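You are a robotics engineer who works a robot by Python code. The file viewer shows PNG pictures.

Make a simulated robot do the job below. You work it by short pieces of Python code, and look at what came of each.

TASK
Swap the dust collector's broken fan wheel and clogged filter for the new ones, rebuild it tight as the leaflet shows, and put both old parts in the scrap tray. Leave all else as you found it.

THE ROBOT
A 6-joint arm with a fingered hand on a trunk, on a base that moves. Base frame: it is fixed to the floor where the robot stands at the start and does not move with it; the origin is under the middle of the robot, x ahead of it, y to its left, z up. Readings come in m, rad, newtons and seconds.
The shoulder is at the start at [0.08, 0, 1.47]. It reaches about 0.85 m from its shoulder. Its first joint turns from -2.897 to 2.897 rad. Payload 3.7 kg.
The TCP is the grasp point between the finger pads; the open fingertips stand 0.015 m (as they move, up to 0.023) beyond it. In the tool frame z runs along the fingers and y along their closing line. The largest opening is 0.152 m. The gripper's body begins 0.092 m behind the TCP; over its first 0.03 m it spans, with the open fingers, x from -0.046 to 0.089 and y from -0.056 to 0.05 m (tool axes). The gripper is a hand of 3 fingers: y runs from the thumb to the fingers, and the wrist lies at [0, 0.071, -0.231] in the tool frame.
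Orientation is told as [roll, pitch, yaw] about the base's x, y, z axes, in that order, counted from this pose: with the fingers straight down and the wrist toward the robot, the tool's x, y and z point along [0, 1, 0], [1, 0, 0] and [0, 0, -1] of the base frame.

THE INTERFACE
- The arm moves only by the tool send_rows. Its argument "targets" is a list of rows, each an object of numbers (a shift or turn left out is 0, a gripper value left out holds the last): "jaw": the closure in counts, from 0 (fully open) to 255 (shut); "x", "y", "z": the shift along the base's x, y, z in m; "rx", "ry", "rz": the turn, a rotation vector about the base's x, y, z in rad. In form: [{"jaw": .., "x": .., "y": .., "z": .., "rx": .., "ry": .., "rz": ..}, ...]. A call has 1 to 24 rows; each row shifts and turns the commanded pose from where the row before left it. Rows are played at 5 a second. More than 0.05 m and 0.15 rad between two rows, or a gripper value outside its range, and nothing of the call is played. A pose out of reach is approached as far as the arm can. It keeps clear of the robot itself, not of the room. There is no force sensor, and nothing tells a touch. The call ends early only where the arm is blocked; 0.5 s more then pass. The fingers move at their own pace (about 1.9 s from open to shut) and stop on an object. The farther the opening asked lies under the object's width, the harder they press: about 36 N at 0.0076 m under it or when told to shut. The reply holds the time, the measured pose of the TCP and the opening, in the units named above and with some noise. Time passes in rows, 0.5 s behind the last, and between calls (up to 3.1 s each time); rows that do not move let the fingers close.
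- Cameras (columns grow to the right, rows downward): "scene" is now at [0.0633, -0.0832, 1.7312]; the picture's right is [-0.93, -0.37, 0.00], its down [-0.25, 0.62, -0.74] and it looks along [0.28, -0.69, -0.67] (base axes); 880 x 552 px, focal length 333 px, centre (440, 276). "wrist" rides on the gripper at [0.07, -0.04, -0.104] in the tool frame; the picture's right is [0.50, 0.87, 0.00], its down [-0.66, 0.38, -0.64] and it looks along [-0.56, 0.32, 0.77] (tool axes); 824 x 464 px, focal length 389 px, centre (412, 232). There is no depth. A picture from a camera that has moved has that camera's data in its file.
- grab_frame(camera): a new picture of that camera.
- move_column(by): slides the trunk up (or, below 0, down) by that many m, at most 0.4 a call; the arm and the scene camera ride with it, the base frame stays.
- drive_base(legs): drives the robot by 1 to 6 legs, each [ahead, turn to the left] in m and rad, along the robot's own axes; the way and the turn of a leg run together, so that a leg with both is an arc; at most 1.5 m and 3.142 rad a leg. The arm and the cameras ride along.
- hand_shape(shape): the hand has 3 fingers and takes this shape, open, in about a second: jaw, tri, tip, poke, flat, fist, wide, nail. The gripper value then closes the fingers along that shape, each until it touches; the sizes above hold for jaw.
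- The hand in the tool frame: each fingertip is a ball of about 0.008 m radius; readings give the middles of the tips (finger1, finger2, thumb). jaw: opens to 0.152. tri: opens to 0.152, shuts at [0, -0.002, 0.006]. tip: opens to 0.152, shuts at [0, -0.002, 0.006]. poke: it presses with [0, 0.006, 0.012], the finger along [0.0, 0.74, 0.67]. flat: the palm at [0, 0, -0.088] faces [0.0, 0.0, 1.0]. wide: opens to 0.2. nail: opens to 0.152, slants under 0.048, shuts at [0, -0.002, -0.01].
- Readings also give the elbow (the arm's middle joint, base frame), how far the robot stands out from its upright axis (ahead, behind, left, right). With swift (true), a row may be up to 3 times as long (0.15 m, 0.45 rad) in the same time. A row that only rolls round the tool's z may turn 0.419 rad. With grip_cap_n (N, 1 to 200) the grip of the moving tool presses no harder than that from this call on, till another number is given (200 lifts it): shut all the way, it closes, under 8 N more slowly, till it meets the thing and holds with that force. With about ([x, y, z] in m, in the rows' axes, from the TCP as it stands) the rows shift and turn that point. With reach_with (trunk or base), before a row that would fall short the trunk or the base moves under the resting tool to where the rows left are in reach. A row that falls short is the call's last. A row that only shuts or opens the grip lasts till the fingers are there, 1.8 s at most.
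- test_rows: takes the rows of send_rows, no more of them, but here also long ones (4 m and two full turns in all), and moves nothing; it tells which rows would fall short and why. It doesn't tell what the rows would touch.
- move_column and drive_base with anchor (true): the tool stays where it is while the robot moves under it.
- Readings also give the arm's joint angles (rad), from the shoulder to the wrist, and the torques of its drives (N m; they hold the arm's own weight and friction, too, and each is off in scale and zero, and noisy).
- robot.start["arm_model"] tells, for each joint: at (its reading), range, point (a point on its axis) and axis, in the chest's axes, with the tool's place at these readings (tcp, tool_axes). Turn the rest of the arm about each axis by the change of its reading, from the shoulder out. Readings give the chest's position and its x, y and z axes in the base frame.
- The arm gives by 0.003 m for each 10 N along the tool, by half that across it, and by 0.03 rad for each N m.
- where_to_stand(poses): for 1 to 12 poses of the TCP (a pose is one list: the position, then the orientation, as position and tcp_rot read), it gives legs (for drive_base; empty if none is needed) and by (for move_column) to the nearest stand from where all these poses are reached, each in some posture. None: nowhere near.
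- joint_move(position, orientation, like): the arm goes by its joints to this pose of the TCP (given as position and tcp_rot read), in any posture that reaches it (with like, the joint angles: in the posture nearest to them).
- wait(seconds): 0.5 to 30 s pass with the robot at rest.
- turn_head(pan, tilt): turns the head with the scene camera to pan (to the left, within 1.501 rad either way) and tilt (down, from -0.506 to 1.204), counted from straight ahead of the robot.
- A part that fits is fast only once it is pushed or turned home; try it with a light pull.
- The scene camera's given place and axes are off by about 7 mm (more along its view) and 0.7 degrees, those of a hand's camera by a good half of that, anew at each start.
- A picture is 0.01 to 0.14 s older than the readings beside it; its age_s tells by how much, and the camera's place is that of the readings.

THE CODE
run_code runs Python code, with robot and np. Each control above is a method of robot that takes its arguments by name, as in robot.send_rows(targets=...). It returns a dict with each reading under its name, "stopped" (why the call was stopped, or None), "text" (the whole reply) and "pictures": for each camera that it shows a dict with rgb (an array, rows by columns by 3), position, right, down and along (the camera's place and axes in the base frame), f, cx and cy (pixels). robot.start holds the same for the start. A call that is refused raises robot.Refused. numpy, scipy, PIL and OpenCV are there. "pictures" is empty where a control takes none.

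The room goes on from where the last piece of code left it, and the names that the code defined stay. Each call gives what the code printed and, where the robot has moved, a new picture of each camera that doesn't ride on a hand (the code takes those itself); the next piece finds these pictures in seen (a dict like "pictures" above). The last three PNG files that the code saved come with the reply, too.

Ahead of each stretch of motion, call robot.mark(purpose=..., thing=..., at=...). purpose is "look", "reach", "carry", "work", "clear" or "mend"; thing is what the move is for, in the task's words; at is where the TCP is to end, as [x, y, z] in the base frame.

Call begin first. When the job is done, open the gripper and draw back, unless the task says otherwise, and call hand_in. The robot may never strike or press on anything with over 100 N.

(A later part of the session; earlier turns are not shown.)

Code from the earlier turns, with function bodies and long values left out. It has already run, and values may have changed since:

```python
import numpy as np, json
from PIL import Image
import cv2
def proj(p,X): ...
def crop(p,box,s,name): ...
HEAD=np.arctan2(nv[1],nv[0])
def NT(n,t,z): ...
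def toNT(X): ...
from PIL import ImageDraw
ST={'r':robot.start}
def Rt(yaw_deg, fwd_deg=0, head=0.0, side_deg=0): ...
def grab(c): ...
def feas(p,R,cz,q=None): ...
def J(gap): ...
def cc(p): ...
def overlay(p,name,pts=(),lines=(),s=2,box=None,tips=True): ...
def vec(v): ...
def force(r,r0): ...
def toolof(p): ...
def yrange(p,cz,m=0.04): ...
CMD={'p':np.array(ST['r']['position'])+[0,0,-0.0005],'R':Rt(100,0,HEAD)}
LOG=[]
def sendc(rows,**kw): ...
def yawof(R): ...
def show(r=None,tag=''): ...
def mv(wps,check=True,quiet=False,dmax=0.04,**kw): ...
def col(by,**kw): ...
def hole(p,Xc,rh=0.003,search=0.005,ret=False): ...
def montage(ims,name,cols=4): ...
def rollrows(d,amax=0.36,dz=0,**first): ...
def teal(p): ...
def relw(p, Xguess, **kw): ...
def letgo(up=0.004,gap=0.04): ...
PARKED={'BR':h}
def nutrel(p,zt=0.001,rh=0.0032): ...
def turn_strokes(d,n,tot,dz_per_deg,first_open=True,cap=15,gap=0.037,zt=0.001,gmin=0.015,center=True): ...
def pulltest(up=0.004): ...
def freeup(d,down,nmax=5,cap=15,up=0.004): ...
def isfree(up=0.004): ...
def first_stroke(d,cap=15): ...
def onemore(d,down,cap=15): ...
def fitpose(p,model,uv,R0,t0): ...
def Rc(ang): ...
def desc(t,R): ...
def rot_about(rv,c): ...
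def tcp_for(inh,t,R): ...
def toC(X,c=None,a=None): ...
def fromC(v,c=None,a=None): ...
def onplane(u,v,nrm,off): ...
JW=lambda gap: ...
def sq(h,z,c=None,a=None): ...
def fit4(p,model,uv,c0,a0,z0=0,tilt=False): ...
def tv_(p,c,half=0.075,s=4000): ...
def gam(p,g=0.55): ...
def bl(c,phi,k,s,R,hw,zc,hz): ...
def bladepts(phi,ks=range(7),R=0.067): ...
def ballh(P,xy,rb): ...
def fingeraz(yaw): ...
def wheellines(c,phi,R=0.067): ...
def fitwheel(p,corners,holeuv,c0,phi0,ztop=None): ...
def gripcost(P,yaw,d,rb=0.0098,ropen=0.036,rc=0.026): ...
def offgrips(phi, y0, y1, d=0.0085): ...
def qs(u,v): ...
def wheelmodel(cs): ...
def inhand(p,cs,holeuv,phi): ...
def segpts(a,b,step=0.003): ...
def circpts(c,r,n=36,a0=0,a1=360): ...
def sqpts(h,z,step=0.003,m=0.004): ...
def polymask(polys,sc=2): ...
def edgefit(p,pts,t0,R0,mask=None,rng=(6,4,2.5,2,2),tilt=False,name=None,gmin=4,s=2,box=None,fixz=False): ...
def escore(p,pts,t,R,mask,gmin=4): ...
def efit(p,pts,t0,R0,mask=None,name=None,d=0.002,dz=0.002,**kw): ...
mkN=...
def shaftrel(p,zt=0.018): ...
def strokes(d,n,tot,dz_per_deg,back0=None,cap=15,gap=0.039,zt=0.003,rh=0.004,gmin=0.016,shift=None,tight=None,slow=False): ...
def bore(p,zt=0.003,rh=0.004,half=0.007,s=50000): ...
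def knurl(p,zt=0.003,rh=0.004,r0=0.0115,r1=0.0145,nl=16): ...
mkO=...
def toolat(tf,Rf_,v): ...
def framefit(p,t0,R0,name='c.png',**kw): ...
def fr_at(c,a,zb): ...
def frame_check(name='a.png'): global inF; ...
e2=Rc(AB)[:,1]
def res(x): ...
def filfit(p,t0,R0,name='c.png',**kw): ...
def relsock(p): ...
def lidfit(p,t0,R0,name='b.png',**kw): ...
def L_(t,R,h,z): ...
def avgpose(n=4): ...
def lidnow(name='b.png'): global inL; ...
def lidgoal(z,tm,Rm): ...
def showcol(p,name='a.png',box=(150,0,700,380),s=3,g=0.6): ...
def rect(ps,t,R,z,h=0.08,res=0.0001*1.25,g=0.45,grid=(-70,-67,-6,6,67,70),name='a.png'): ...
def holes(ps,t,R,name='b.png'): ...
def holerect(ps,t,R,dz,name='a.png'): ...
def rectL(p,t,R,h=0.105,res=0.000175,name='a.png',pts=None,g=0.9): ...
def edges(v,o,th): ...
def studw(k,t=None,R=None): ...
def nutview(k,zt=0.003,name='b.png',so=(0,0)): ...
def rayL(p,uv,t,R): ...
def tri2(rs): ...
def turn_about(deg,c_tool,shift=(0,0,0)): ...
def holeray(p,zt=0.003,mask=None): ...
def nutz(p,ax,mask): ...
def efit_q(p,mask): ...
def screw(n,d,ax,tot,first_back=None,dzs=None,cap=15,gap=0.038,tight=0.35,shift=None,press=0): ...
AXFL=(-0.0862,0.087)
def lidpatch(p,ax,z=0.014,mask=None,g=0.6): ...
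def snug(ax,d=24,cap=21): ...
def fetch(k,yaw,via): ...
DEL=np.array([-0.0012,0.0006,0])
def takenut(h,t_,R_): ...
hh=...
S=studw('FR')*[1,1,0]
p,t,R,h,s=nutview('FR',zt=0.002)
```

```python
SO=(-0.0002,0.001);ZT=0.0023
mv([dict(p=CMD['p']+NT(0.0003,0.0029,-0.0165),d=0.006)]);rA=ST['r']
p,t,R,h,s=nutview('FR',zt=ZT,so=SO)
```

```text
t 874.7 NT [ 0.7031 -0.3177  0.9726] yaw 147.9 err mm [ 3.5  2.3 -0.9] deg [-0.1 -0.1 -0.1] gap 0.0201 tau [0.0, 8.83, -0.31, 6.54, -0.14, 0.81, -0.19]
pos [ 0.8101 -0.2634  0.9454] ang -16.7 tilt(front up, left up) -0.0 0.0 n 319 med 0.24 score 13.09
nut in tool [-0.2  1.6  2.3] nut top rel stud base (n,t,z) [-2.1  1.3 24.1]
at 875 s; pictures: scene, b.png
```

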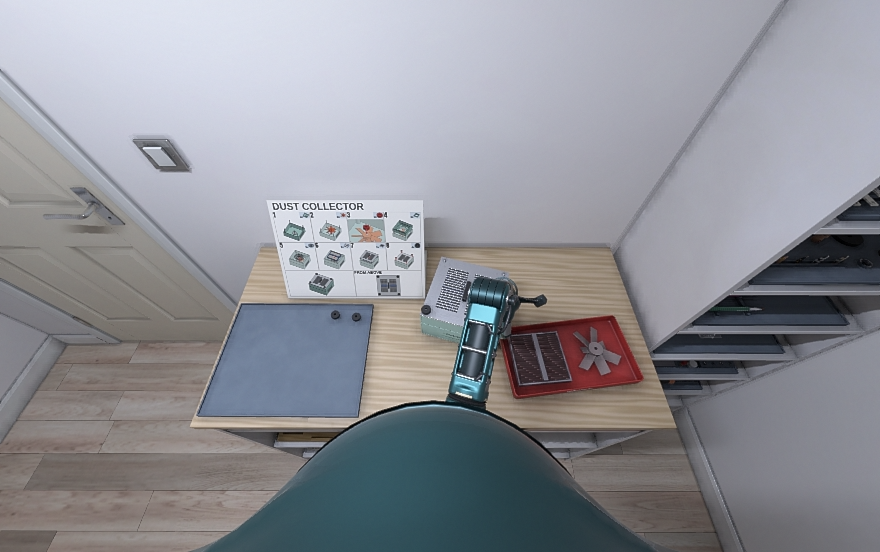

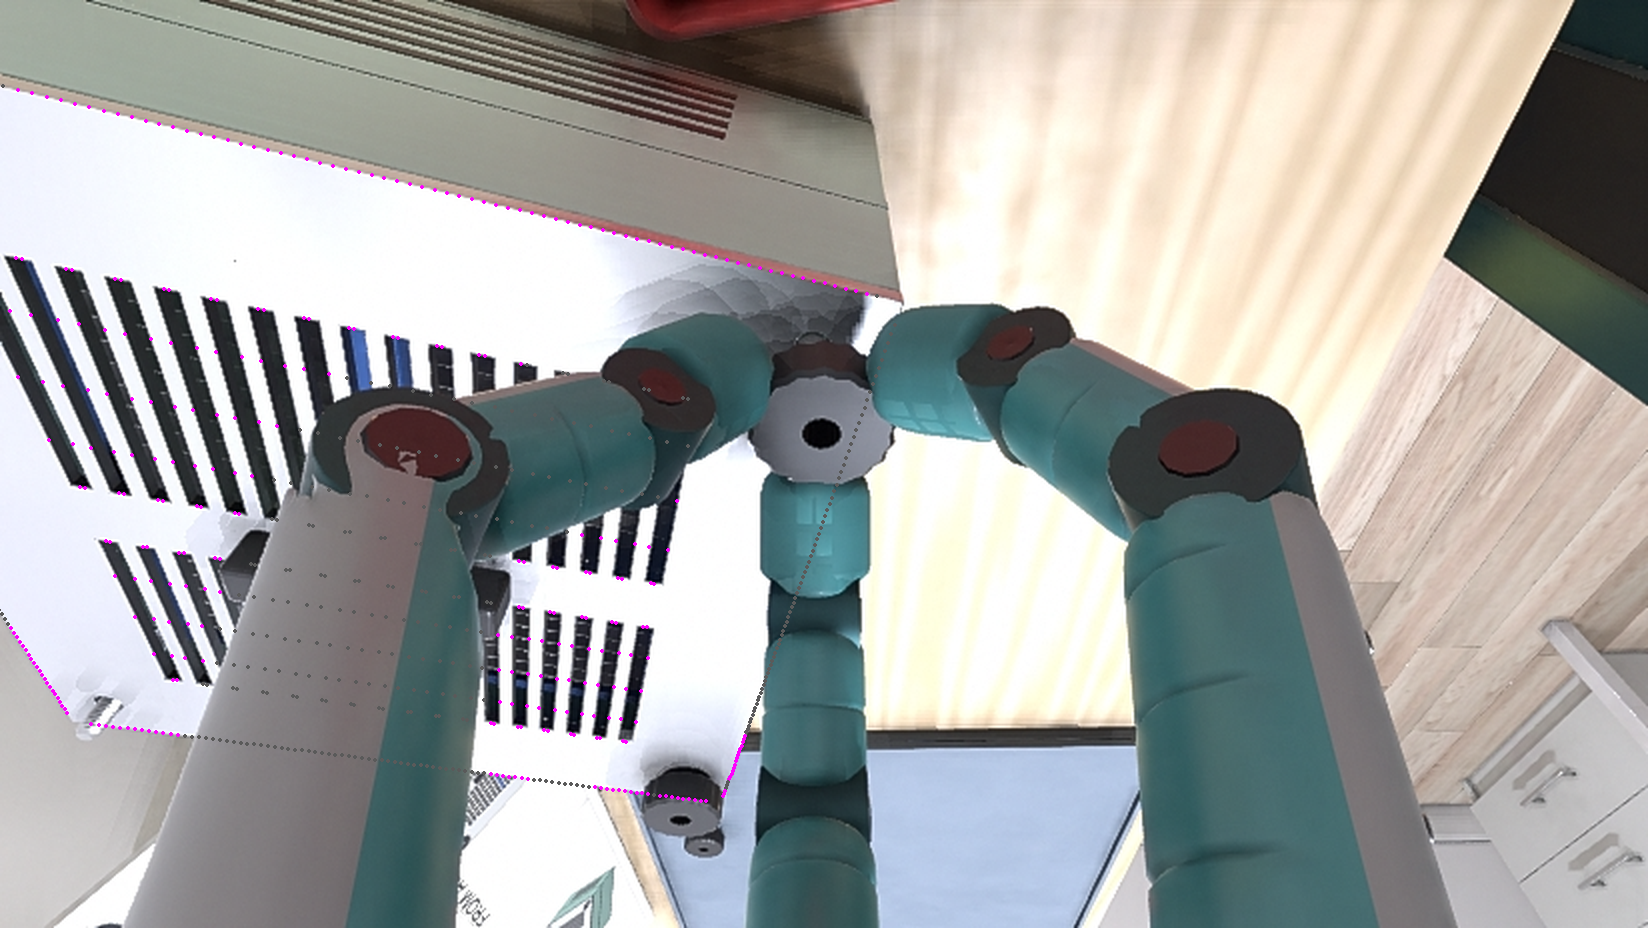

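```python
def centre_and_drop(k,so,zt,d0,n=4,up=0.0005):
    global rA
    d=d0
    for i in range(3):
        if np.linalg.norm(d[:2])<0.0006: break
        r=sendc([vec(-d*[1,1,0]*(1 if i==0 else 0.8)+[0,0,up if i==0 else 0])]);show()
        p,t,R,h,s=nutview(k,zt=zt,so=so,name=None);d=h-s
    rA=ST['r']
    if np.linalg.norm(d[:2])>0.0009: return d
    for i in range(n):
        r=sendc([vec(-d*[.5,.5,0]+[0,0,-0.0025])]);show();F=force(r,rA);print(F.round(1))
        p,t,R,h,s=nutview(k,zt=zt,so=so,name='b.png');d=h-s;ST['lid']=(t,R)
        if F[2]<-2.0 or np.hypot(F[0],F[1])>4 or d[2]<0.0172: break
    return d
d=centre_and_drop('FR',SO,ZT,h-s)
```

```text
t 875.4 NT [ 0.7039 -0.3206  0.9743] yaw 147.9 err mm [2.2 0.8 0.3] deg [-0.1 -0.1 -0.1] gap 0.0201 tau [0.32, 9.66, -0.36, 6.28, -0.11, 0.71, -0.21]
pos [ 0.8111 -0.2634  0.9458] ang -16.8 tilt(front up, left up) -0.0 0.0 n 330 med 0.25 score 12.96
nut in tool [-0.2  1.6  2.3] nut top rel stud base (n,t,z) [ 0.2  0.2 25.2]
 t 876.1 NT [ 0.7032 -0.3191  0.9721] yaw 147.9 err mm [1.6 2.3 0.6] deg [-0.2 -0.2 -0.1] gap 0.0201 tau [0.18, 8.78, -0.34, 6.14, -0.05, 0.89, -0.21]
[ 0.9 -0.2 -1.5]
pos [ 0.8079 -0.2637  0.9447] ang -16.7 tilt(front up, left up) -0.0 0.0 n 329 med 0.25 score 12.91
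nut in tool [-0.2  1.6  2.3] nut top rel stud base (n,t,z) [-0.   0.7 23.6]
 t 876.8 NT [ 0.7035 -0.3189  0.969 ] yaw 147.9 err mm [1.9 2.9 0. ] deg [-0.2 -0.2 -0.1] gap 0.0203 tau [-0.02, 8.67, -0.44, 6.1, -0.15, 0.78, -0.19]
[ 0.5 -0.3 -1.3]
pos [ 0.8094 -0.263   0.9444] ang -16.8 tilt(front up, left up) -0.0 0.0 n 319 med 0.24 score 12.77
nut in tool [-0.1  1.6  2.3] nut top rel stud base (n,t,z) [-0.8 -0.  21.2]
 t 877.5 NT [ 0.7036 -0.3201  0.9663] yaw 147.9 err mm [ 1.6  1.7 -0.2] deg [-0.1 -0.1 -0.1] gap 0.0208 tau [0.04, 8.79, -0.42, 6.19, -0.17, 0.82, -0.18]
[ 0.6 -0.3 -1.1]
pos [ 0.8095 -0.2639  0.9449] ang -16.7 tilt(front up, left up) -0.0 0.0 n 311 med 0.25 score 12.85
nut in tool [-0.2  1.5  2.3] nut top rel stud base (n,t,z) [-0.5  0.  18.2]
 t 878.2 NT [ 0.7036 -0.3195  0.9637] yaw 147.9 err mm [ 1.4  2.3 -0.3] deg [-0.2 -0.2 -0.1] gap 0.0211 tau [0.01, 8.15, -0.03, 5.89, -0.16, 0.73, -0.18]
[ 0.5 -0.3 -2.1]
pos [ 0.8099 -0.2639  0.9445] ang -16.7 tilt(front up, left up) -0.0 0.0 n 304 med 0.25 score 12.97
nut in tool [-0.5  1.7  2.3] nut top rel stud base (n,t,z) [-0.2  0.5 16.1]
at 878 s; pictures: scene, b.png
```

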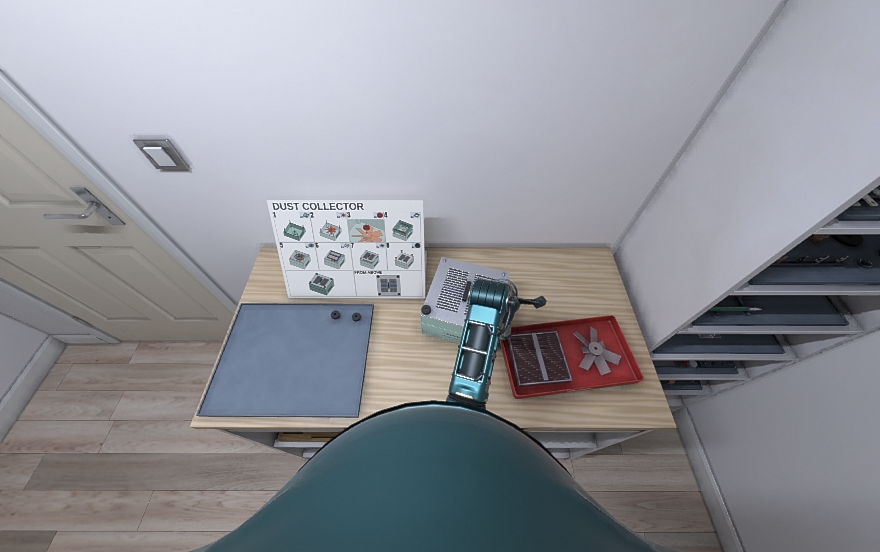

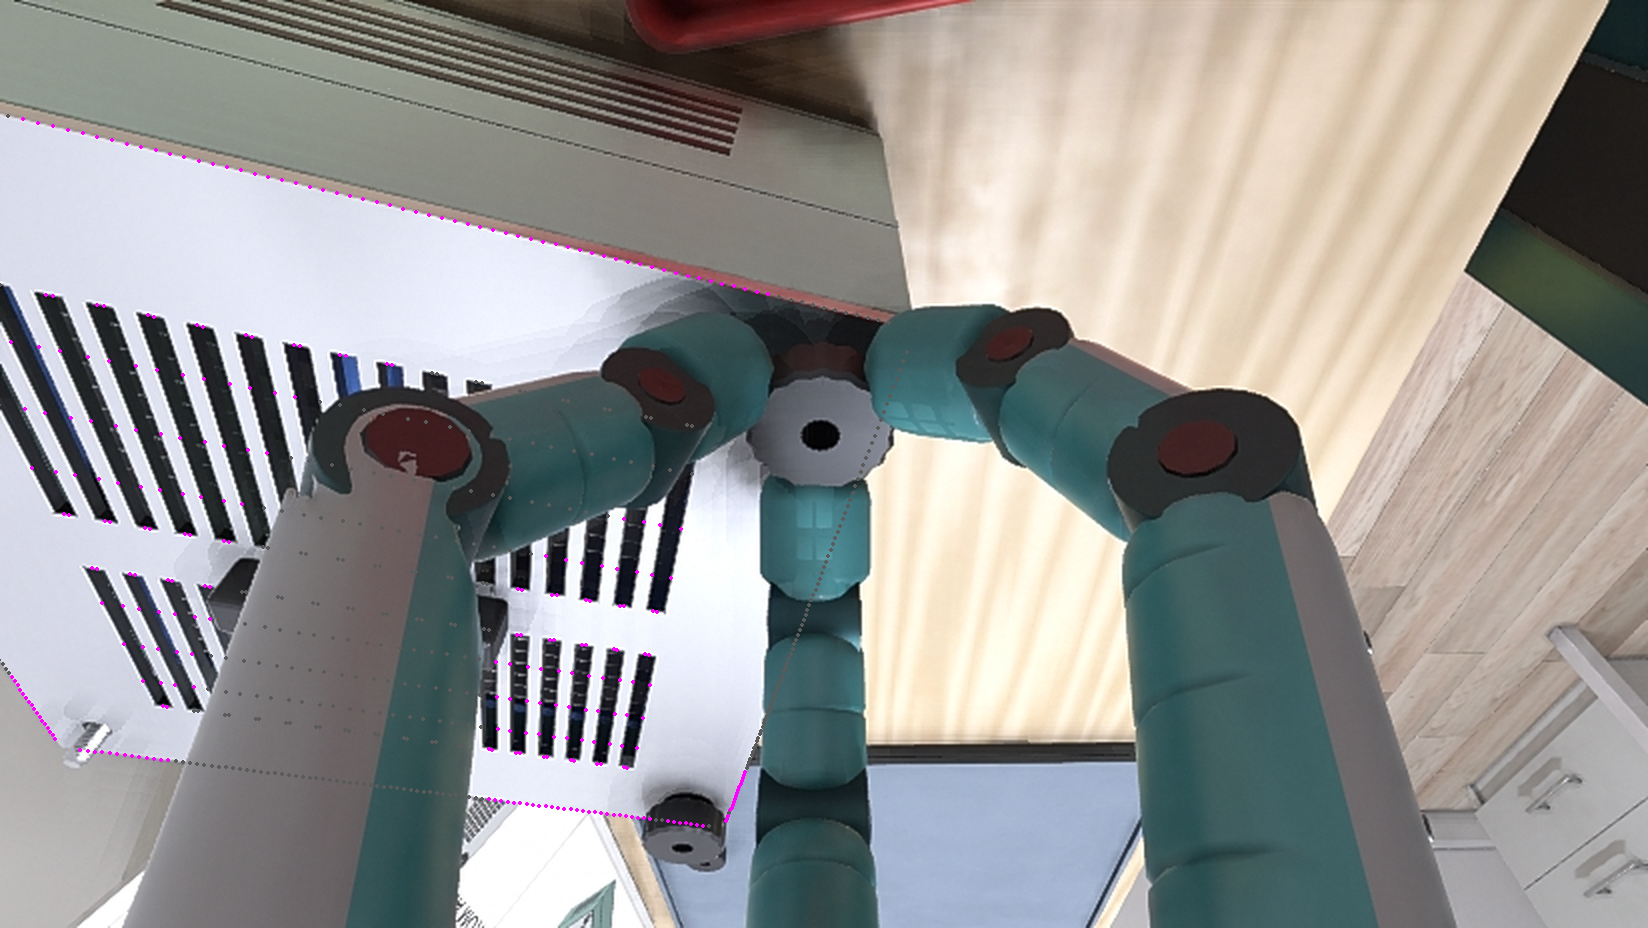

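```python
robot.mark(purpose='work',thing='thumb nut',at=list(map(float,S+[0,0,0.962])))
AXFR=(-0.0862,-0.085)
r=turn_about(-86,(0.0006,0.001,0),NT(0,0,-0.0005))
p=grab('wrist');X,tl,Xw=nutz(p,AXFR,mkN);print((X*1000).round(1),(tl*1000).round(1))
tot=screw(4,89,AXFR,86,dzs=0.0001,shift=CMD['R']@np.array([0.0006,0.001,0]))
```

```text
t 880.9 NT [ 0.7046 -0.3221  0.965 ] yaw 61.9 err mm [3.5 0.8 1.5] deg [-0.3  0.1 -0.1] gap 0.0204 tau [-0.94, 12.76, -0.25, 5.66, -0.12, -0.04, -0.3]
[-86.1 -85.3  17.2] [-86.6 -86.7  19.2]
175 nut [-86.1 -85.4  16.9] tool [-86.7 -86.7  18.1] err [3.4 0.4 0. ] [-0.18  0.03 -0.36] gap 0.0209 tau [-0.65, 12.62, -0.19, 5.48, -0.12, -0.08, -0.26] lid pos [ 0.8124 -0.2654  0.9448] ang -17.0 
264 nut [-86.  -85.6  16.3] tool [-87.2 -86.9  18. ] err [1.7 0.4 0.6] [-0.07  0.36 -0.25] gap 0.0195 tau [-1.04, 13.53, -0.11, 5.91, -0.25, 0.04, -0.11] lid pos [ 0.8116 -0.2637  0.946 ] ang -16.9 
353 nut [-86.1 -85.2  16.2] tool [-87.2 -87.   18.9] err [2.  0.1 0.8] [-0.46  0.12 -0.48] gap 0.0221 tau [-1.67, 12.3, -0.36, 5.55, -0.06, -0.33, -0.31] lid pos [ 0.8123 -0.2637  0.9452] ang -17.0 
442 nut [-86.2 -85.1  15.7] tool [-87.7 -86.   17.8] err [1.7 0.  0.6] [-0.38  0.14 -0.13] gap 0.0223 tau [-1.13, 11.95, -0.34, 6.01, -0.07, 0.36, -0.12] lid pos [ 0.8112 -0.2638  0.9453] ang -16.6
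at 901 s; pictures: scene, a.png
```

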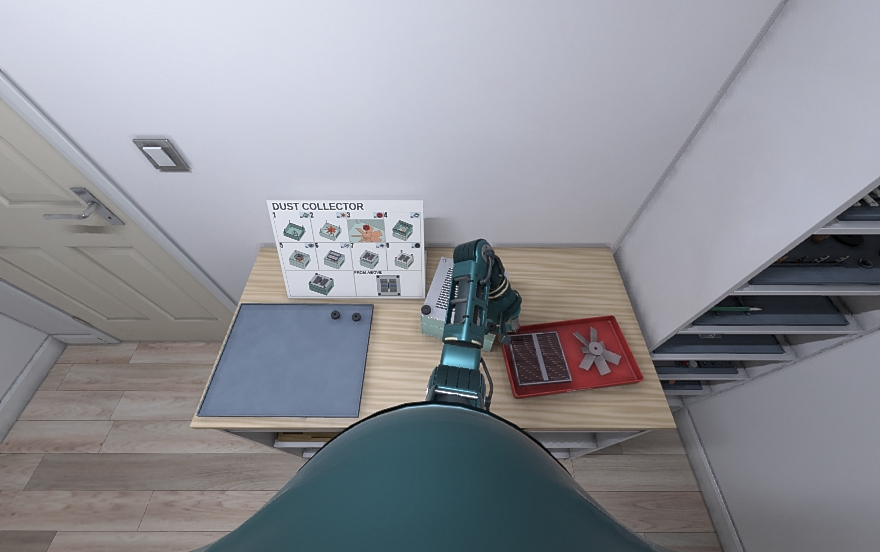

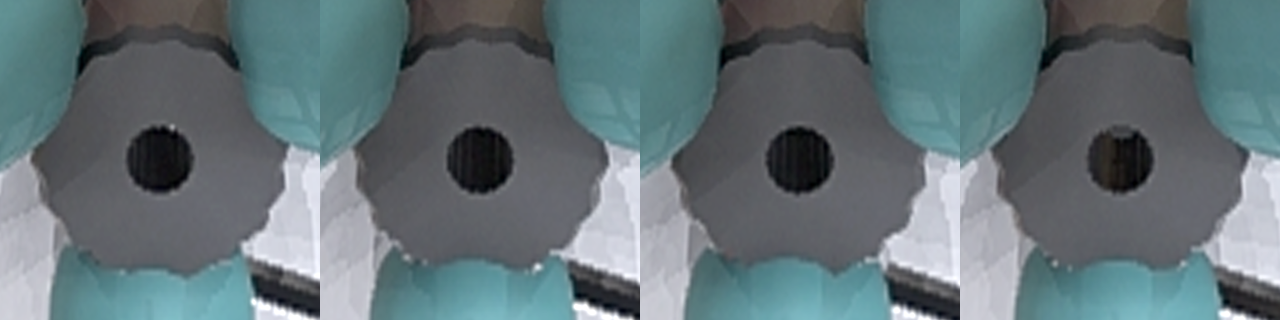

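```python
AXFR=(-0.0862,-0.0853)
tot=screw(7,89,AXFR,tot,dzs=0.00008,shift=0.0008*e2,tight=0.3)
```

```text
531 nut [-86.1 -85.5  16. ] tool [-86.7 -86.3  17.7] err [ 2.3 -0.3 -0.1] [-0.26  0.01 -0.3 ] gap 0.0219 tau [-0.46, 11.85, -0.22, 5.37, -0.11, -0.54, -0.4] lid pos [ 0.8115 -0.2646  0.9449] ang -17.1 
620 nut [-86.1 -85.7  15.8] tool [-86.1 -84.4  18.2] err [4.1 3.4 0.7] [-0.45  0.24 -0.25] gap 0.023 tau [1.83, 11.73, -0.25, 4.96, -1.14, -0.76, -0.38] lid pos [ 0.8112 -0.2647  0.9459] ang -17.1 
709 nut [-86.1 -85.5  15.6] tool [-85.7 -86.1  18.9] err [3.4 0.5 1.2] [-0.23 -0.07 -0.36] gap 0.0212 tau [0.11, 11.22, -0.33, 4.71, -0.27, -0.56, -0.43] lid pos [ 0.8129 -0.2637  0.9455] ang -16.8 
798 nut [-86.2 -85.2  15. ] tool [-86.6 -87.2  18.8] err [ 1.  -0.7  1.5] [-0.67 -0.29 -0.47] gap 0.0176 tau [-0.88, 11.32, -0.29, 4.82, 0.25, -0.41, -0.32] lid pos [ 0.8122 -0.2647  0.9451] ang -17.5 
887 nut [-86.1 -85.7  14.6] tool [-86.  -86.9  17.2] err [ 2.8 -0.3  1.2] [-0.33 -0.02 -0.36] gap 0.0192 tau [-1.24, 12.29, -0.11, 6.01, 0.13, -0.01, -0.19] lid pos [ 0.812  -0.2653  0.9457] ang -17.8 
976 nut [-86.  -85.8  14.9] tool [-85.5 -87.1  18.2] err [3.  0.3 0.7] [-0.33 -0.02 -0.65] gap 0.019 tau [-1.41, 11.1, -0.28, 4.96, 0.33, -0.95, -0.54] lid pos [ 0.8119 -0.2662  0.9453] ang -17.5 
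1065 nut [-86.  -85.9  14.3] tool [-85.7 -87.1  17.3] err [2.7 0.3 0.2] [-0.23  0.06 -0.65] gap 0.0186 tau [-1.04, 12.16, -0.27, 5.3, 0.06, -0.36, -0.36] lid pos [ 0.8114 -0.265   0.9459] ang -17.2
at 934 s; pictures: scene, a.png
```

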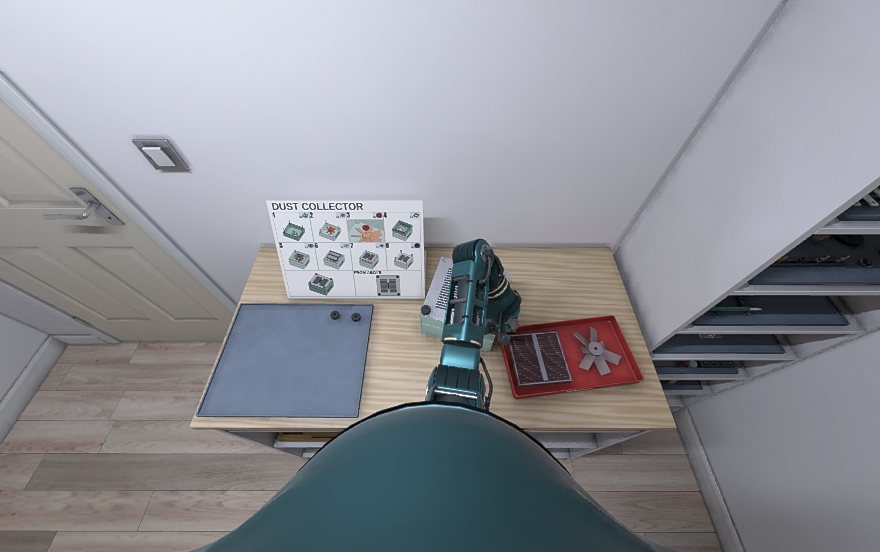

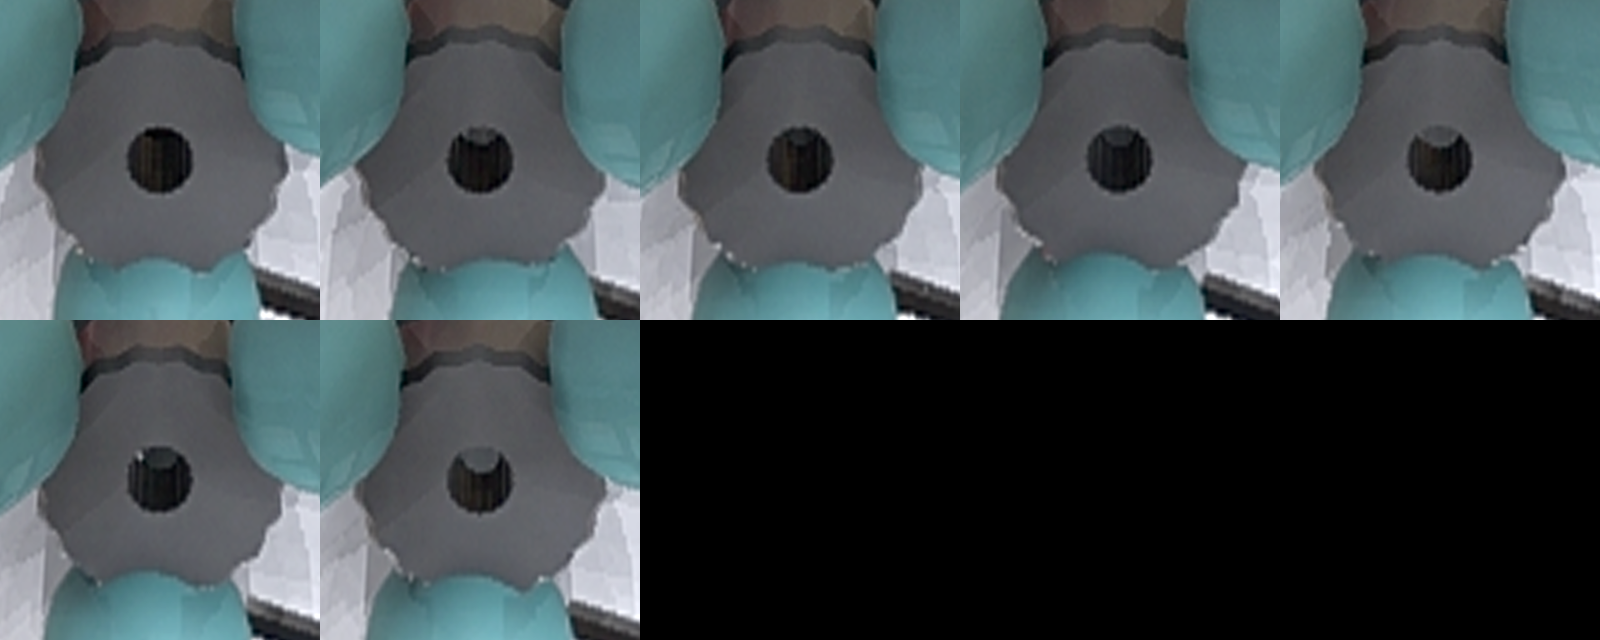

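```python
tot=screw(4,89,AXFR,tot,dzs=0.0,shift=NT(-0.0005,0.0004,-0.0005),tight=0.2)
```

```text
1154 nut [-86.2 -85.3  14.1] tool [-86.5 -85.9  17.8] err [ 3.4 -0.1  1.2] [-0.49 -0.19 -0.36] gap 0.0212 tau [-0.27, 11.73, -0.31, 5.08, -0.22, -0.52, -0.34] lid pos [ 0.8127 -0.2662  0.9448] ang -17.8 
1243 nut [-86.  -85.9  14.7] tool [-86.3 -85.1  18.4] err [3.  0.5 1.3] [-0.16 -0.05 -0.13] gap 0.0208 tau [0.69, 11.4, -0.14, 4.89, -0.55, -0.45, -0.29] lid pos [ 0.8118 -0.2653  0.9453] ang -17.4 
1332 nut [-86.  -86.   14.3] tool [-86.2 -85.5  17.3] err [3.3 1.8 1.2] [-0.38  0.14 -0.02] gap 0.0214 tau [0.05, 11.55, -0.13, 4.68, -0.28, -0.15, -0.17] lid pos [ 0.8119 -0.2648  0.9453] ang -17.7 
1421 nut [-86.2 -85.3  14.4] tool [-87.1 -88.7  18.7] err [ 0.3 -2.1  0.8] [-0.62 -0.06  0.15] gap 0.0204 tau [-1.16, 12.76, -0.42, 5.28, 0.15, -0.02, 0.05] lid pos [ 0.8097 -0.2645  0.9445] ang -17.4
at 953 s; pictures: scene, a.png
```

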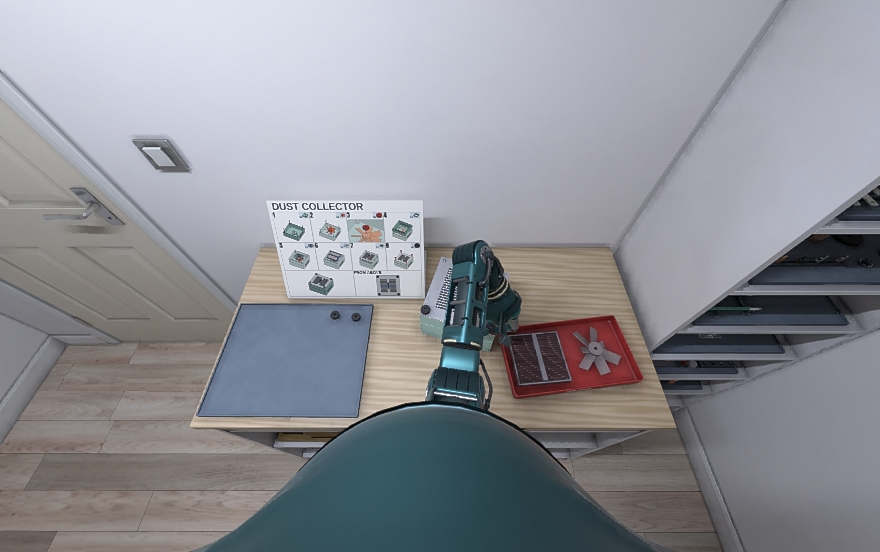

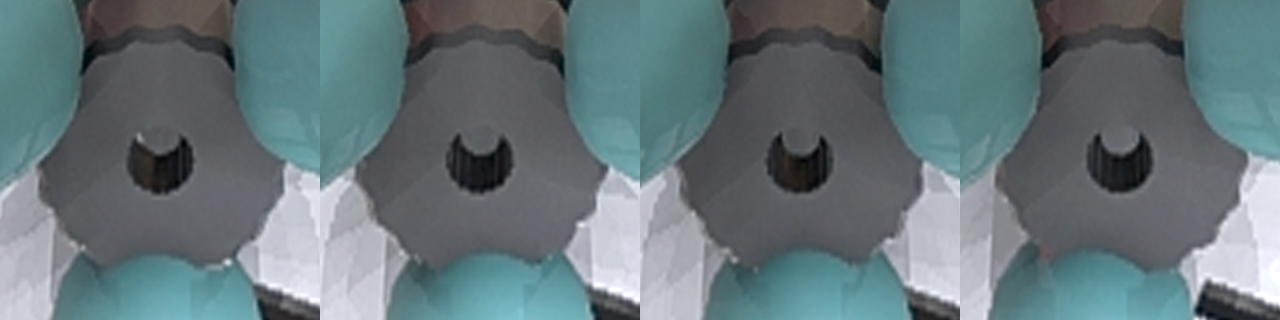

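```python
def snug(ax,d=30,cap=21,dz=0.0):
    r=sendc([dict(jaw=J(0.038))]+rollrows(d)+([vec([0,0,dz])] if dz else []));pa=grab('wrist');A=lidpatch(pa,ax,mask=mkO)
    r=sendc([dict(jaw=255)]+rollrows(-d,amax=0.18),grip_cap_n=cap);show();pb=grab('wrist');B=lidpatch(pb,ax)
    r=sendc([dict(jaw=J(0.04))]);show();pc=grab('wrist');C=lidpatch(pc,ax,mask=mkO)
    montage([A,B,C],'a.png',cols=3);return A,C
A_,C_=snug(AXFR,dz=-0.0012)
```

```text
nut [-86.1 -85.3  14. ] lid pos [ 0.8108 -0.2654  0.9447] ang -17.2 
 t 957.3 NT [ 0.6991 -0.3191  0.9631] yaw 62.4 err mm [-1.7  1.5  1.5] deg [0.1 0.4 0.4] gap 0.0209 tau [-0.69, 15.37, -0.19, 6.5, -0.15, 0.76, 0.43]
nut [-86.1 -85.6  14.4] lid pos [ 0.8116 -0.2654  0.9455] ang -17.4 
 t 958.6 NT [ 0.7035 -0.3192  0.9639] yaw 62.0 err mm [2.7 1.4 2.3] deg [ 0.1  0.  -0. ] gap 0.042 tau [0.0, 11.61, -0.27, 5.53, -0.48, 0.15, -0.2]
nut [-86.2 -85.4  13.8] lid pos [ 0.8113 -0.2632  0.9459] ang -17.1
at 959 s; pictures: scene, a.png
```

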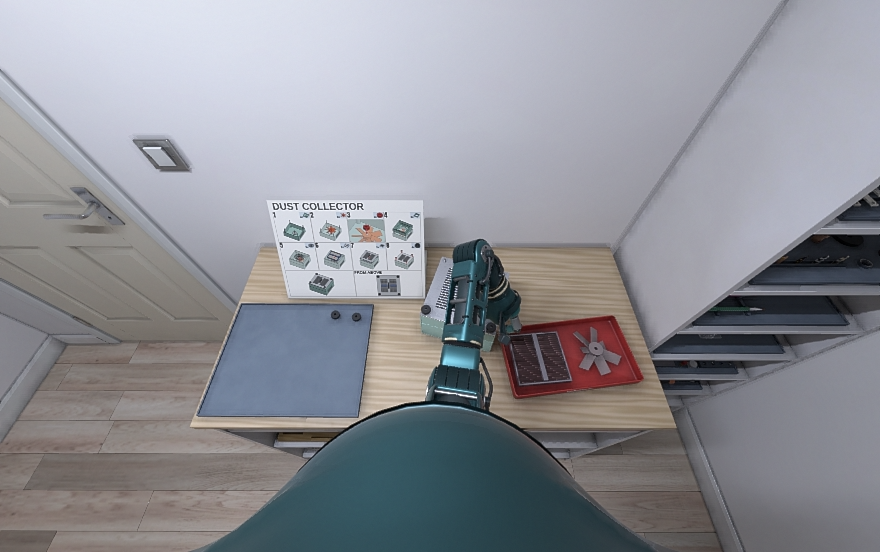

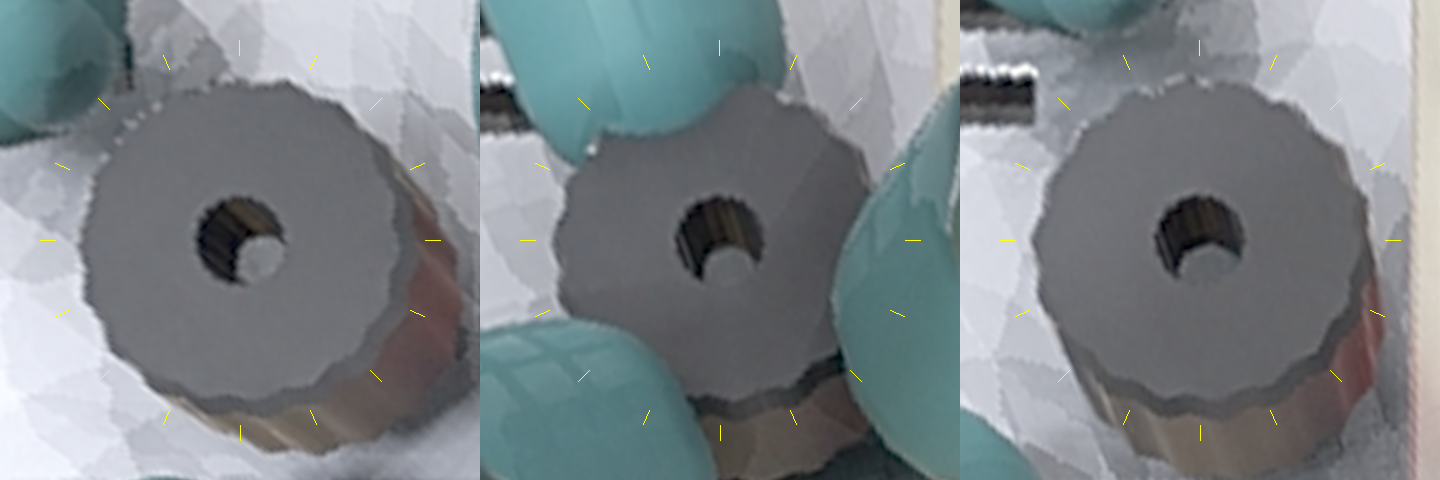

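```python
for i,(P,R_,r) in enumerate(LOG[:60]):
    n=toNT(r['position'])
    if n[1]>-0.1 or i in(0,1,2,3) or (i+1<len(LOG) and toNT(LOG[i+1][2]['position'])[1]>-0.1): print(i,r['t'],n,round(P[2],4),round(yawof(R_),1),r['finger_gap'],r['chest position'][2])
cz=ST['r']['chest position'][2];print(cz)
for P,y in [(NT(0.70,-0.32,0.99),70),(NT(0.72,-0.2,1.0),105),(NT(0.75,-0.08,1.03),135),(NT(0.785,0.054,1.063),163)]:
    print(toNT(P),y,feas(P,Rt(y,0,HEAD),cz)[0],yrange(P,cz))
```

```text
0 74.7 [ 0.8684 -0.373   0.9621] 0.9625 69.0 0.0398 1.2813
1 76.2 [ 0.8672 -0.3707  0.9619] 0.9625 69.0 0.0204 1.2812
2 77.1 [ 0.8668 -0.3707  0.9622] 0.9625 89.0 0.0191 1.2812
3 77.9 [ 0.867  -0.3708  0.9622] 0.9625 99.0 0.019 1.2812
19 143.1 [ 0.8636 -0.3647  1.0019] 1.0022 149.0 0.023 1.2807
20 146.7 [0.7905 0.1147 0.8682] 0.868 160.0 0.0229 1.2807
21 148.0 [0.7921 0.1146 0.8525] 0.848 160.0 0.0231 1.2803
22 149.7 [0.7908 0.1148 0.8514] 0.852 160.0 0.0426 1.2791
23 150.6 [0.7897 0.1148 0.8839] 0.885 160.0 0.0386 1.2791
53 257.4 [ 0.9184 -0.2039  0.9686] 0.9694 168.0 0.0194 1.2806
54 261.1 [0.7895 0.0526 0.8533] 0.8515 160.0 0.0195 1.2803
55 262.8 [0.7887 0.0501 0.8533] 0.8535 160.0 0.0436 1.2801
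56 263.7 [0.7904 0.0504 0.8849] 0.885 160.0 0.0396 1.2801
1.4641
[ 0.7  -0.32  0.99] 70 0.04 (72, 150, 78)
[ 0.72 -0.2   1.  ] 105 0.18 (90, 168, 78)
[ 0.75 -0.08  1.03] 135 0.3 (105, 183, 78)
[0.785 0.054 1.063] 163 0.49 (81, 186, 105)
at 959 s; pictures: none, as the robot has not moved
```

```python
P=PARKED['BL']*[1,1,0]
robot.mark(purpose='clear',thing='thumb nut',at=list(map(float,CMD['p']+[0,0,0.028])))
mv([dict(p=CMD['p']+[0,0,0.012]),dict(p=CMD['p']+[0,0,0.027],R=Rt(72,0,HEAD))],quiet=True)
robot.mark(purpose='reach',thing='thumb nut',at=list(map(float,P+[0,0,0.8535])))
mv([dict(p=NT(0.72,-0.2,1.0),R=Rt(108,0,HEAD),jaw=J(0.038)),dict(p=NT(0.755,-0.07,1.03),R=Rt(139,0,HEAD)),dict(p=P+NT(-0.002,-0.002,1.06),R=Rt(163,0,HEAD))],dmax=0.045)
col(-0.184)
p=grab('wrist');h,im=hole(p,P+[0,0,0.8515],rh=0.0032,search=0.009,ret=True);im.save('c.png');t_,R_=toolof(p);print(toNT(h),(toNT(h-t_)*1000).round(1))
overlay(p,'b.png',pts=[h],s=1.5);hh=(h,t_,R_)
```

```text
t 963.0 NT [0.7882 0.0543 1.0588] yaw 162.9 err mm [ 2.5  2.  -1.2] deg [-0.3  0.  -0.1] gap 0.0383 tau [0.32, 14.79, -0.36, 6.11, -0.35, 0.69, -0.18]
col t 965.7 NT [0.7864 0.0543 0.8768] yaw 162.9 err mm [0.8 1.9 0.8] deg [-0.3  0.  -0.1] gap 0.0383 tau [-0.05, 14.73, -0.23, 5.57, -0.38, 0.73, -0.14]
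chest 1.2834
[0.7859 0.0528 0.8515] [ -0.6  -1.4 -25.6]
at 966 s; pictures: scene, c.png, b.png
```

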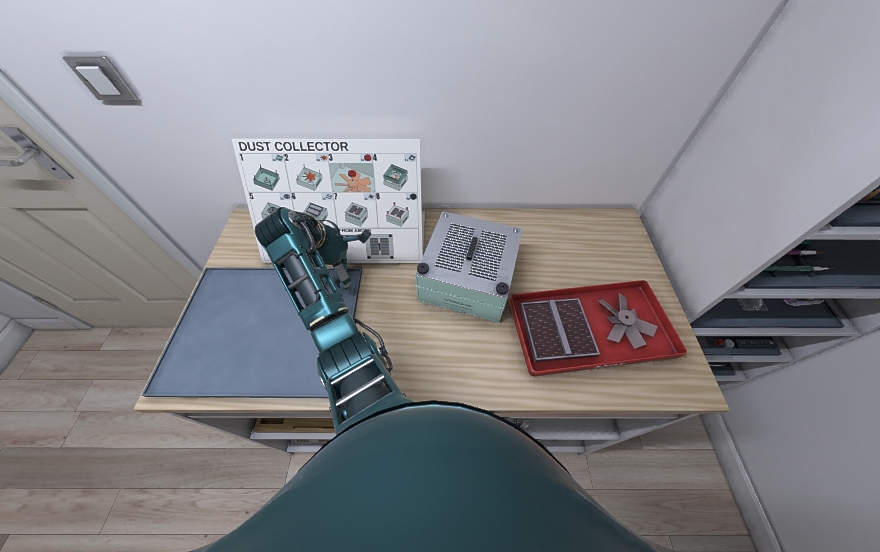

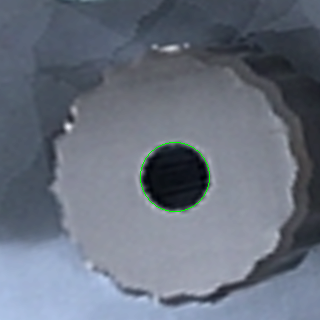

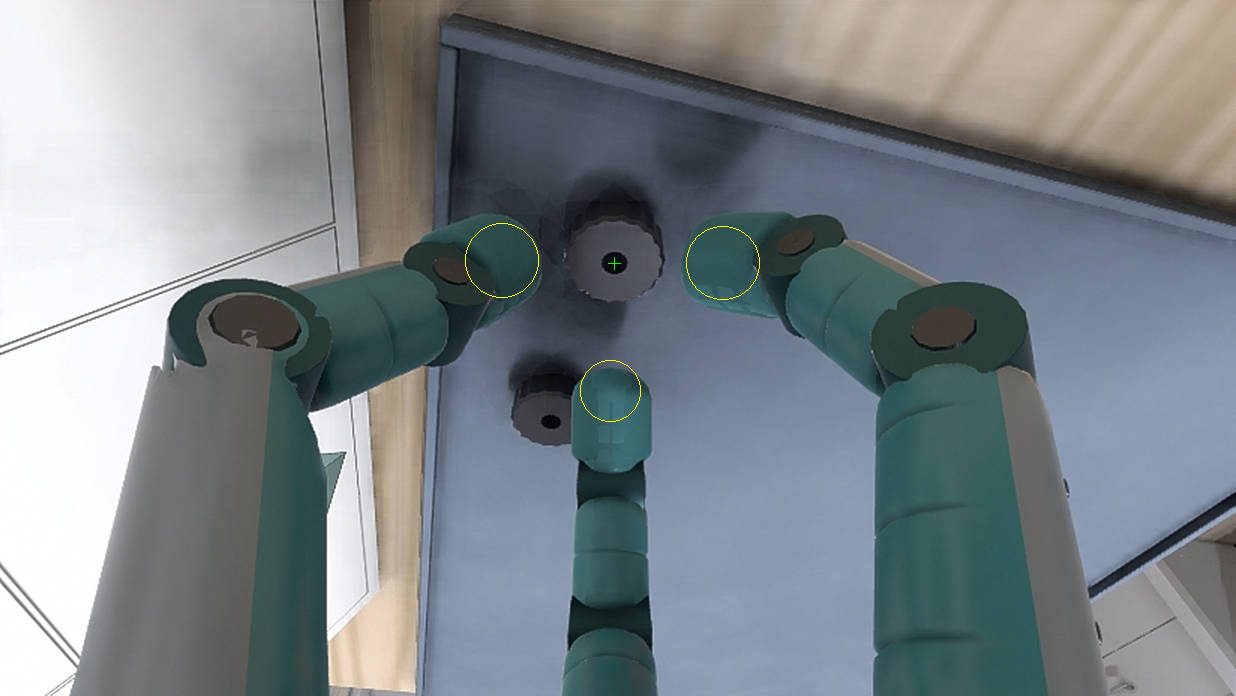

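```python
takenut(*hh)
assert 0.018<ST['r']['finger_gap']<0.027
zg=ST['r']['position'][2]
tLs,RLs=NT(0.8098,-0.2635,0.945),Rc(-17.2)
S=studw('BL')*[1,1,0];print(toNT(S))
robot.mark(purpose='carry',thing='thumb nut',at=list(map(float,S+[0,0,0.966])))
mv([dict(p=CMD['p']+[0,0,0.012]),dict(p=NT(0.785,0.025,0.94)),dict(p=NT(0.81,-0.09,0.994)),dict(p=NT(0.865,-0.178,0.995),R=Rt(164,0,HEAD)),dict(p=S+NT(-0.002,0.001,0.994),R=Rt(164,0,HEAD),d=0.022)],dmax=0.04)
p,t,R,h,s=nutview('BL',zt=0.002)
overlay(gam(p,0.8),'a.png',pts=[h,s,s+[0,0,0.0099]],s=5,box=(310,90,520,290),tips=False)
```

```text
t 966.8 NT [0.7866 0.0527 0.8544] yaw 162.9 err mm [1.3 3.  1.8] deg [-0.2  0.  -0.1] gap 0.0383 tau [0.1, 13.84, -0.34, 5.81, -0.34, 0.45, -0.2]
[-0.2  1.6 -2. ]
 t 967.5 NT [0.7868 0.0527 0.8543] yaw 162.9 err mm [1.5 3.1 1.7] deg [-0.2  0.  -0.1] gap 0.0246 tau [-0.1, 13.24, -0.06, 5.08, -0.32, 0.4, -0.21]
[[0.0198, 0.0113, 0.0057], [-0.018, 0.0109, 0.0064], [0.0004, -0.019, 0.006]]
in tool [-1.5  0.8  2. ]
[ 0.9174 -0.2068  0.    ]
 t 971.3 NT [ 0.9191 -0.203   0.9911] yaw 163.9 err mm [ 3.7  2.8 -2.9] deg [-0.2 -0.3 -0.1] gap 0.0204 tau [-0.06, 18.38, -0.34, 5.64, -0.19, 0.88, -0.19]
pos [ 0.8085 -0.2622  0.945 ] ang -17.3 tilt(front up, left up) -0.0 0.0 n 220 med 0.24 score 13.69
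nut in tool [-1.2  3.6  2. ] nut top rel stud base (n,t,z) [-0.   3.6 45. ]
at 971 s; pictures: scene, b.png, a.png
```

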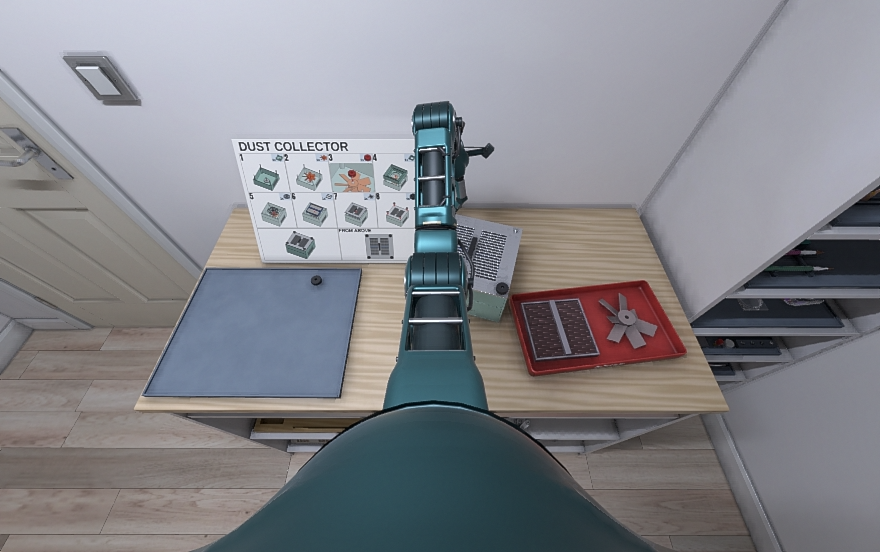

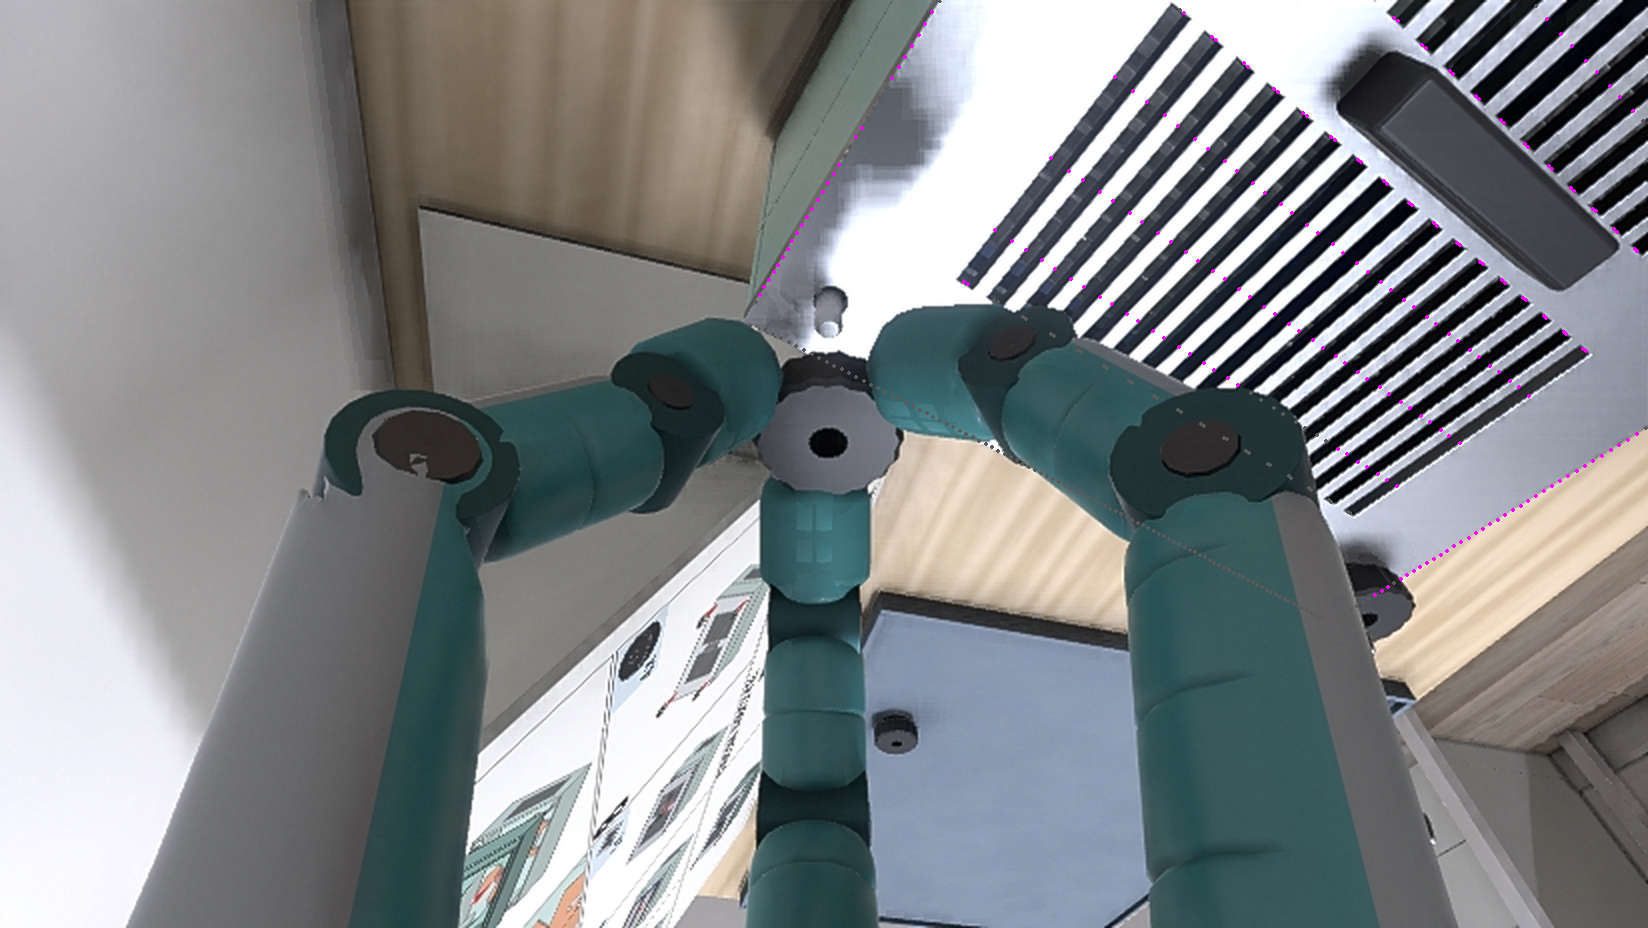

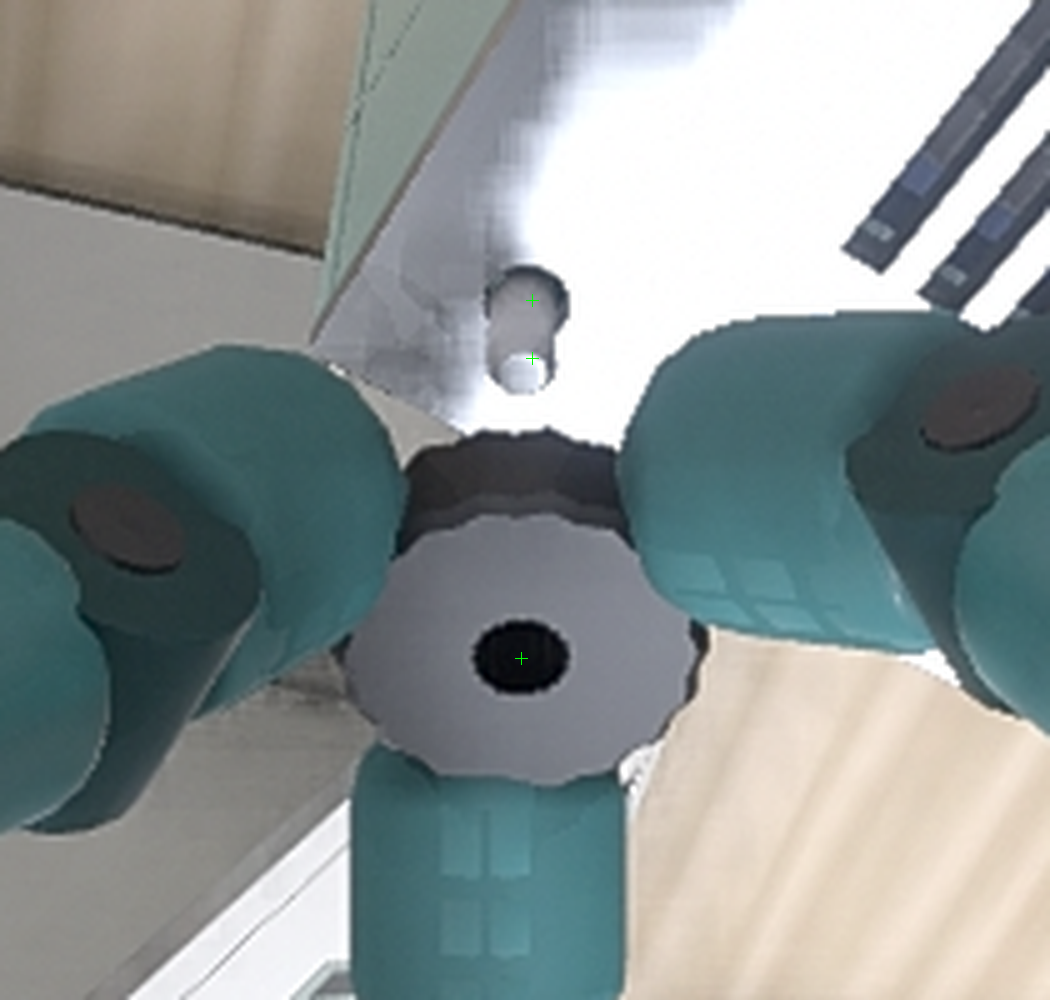

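```python
def tipcentre(r=None):
    T=np.array((r or ST['r'])['fingertips']);A=np.c_[2*T[:,:2],np.ones(3)];c=np.linalg.solve(A,(T[:,:2]**2).sum(1));return (c[:2]*1000).round(1),(T[:,2]*1000).round(1)
print(ST['r']['fingertips'],tipcentre())
for i,(P_,R_,r) in enumerate(LOG):
    if r['t'] in (780.3,781.4,873.6,874.7): print(r['t'],r['fingertips'],tipcentre(r))
def studtip(p,uv,t,R,z=0.0099):
    o,d=rayL(p,uv,t,R);return o+d*(z-o[2])/d[2]
print((studtip(p,(310+521/5,90+372/5),t,R)*1000).round(1))
for zt in (0.001,0.002,0.003): d,h_=nutrel(p,zt);print(zt,(toolof(p)[1].T@d*1000).round(1))
```

```text
[[0.0176, 0.0097, 0.0056], [-0.0148, 0.0094, 0.005], [-0.0004, -0.0168, 0.0051]] (array([1.5, 1.3]), array([5.6, 5. , 5.1]))
780.3 [[0.0149, 0.0076, 0.0063], [-0.0155, 0.0092, 0.0051], [0.0005, -0.019, 0.0047]] (array([-0.8, -1.1]), array([6.3, 5.1, 4.7]))
781.4 [[0.0149, 0.0076, 0.0063], [-0.0155, 0.0092, 0.0051], [-0.0002, -0.0186, 0.0056]] (array([-0.8, -0.8]), array([6.3, 5.1, 5.6]))
873.6 [[0.0166, 0.01, 0.0061], [-0.0147, 0.0084, 0.0064], [0.0003, -0.0171, 0.0057]] (array([1.4, 0.7]), array([6.1, 6.4, 5.7]))
874.7 [[0.0166, 0.01, 0.0061], [-0.0147, 0.0084, 0.0064], [0.0003, -0.0171, 0.0057]] (array([1.4, 0.7]), array([6.1, 6.4, 5.7]))
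[86.2 87.6  9.9]
0.001 [-0.5  3.2  1. ]
0.002 [-1.2  3.6  2. ]
0.003 [-1.8  4.   3. ]
at 971 s; pictures: none, as the robot has not moved
```

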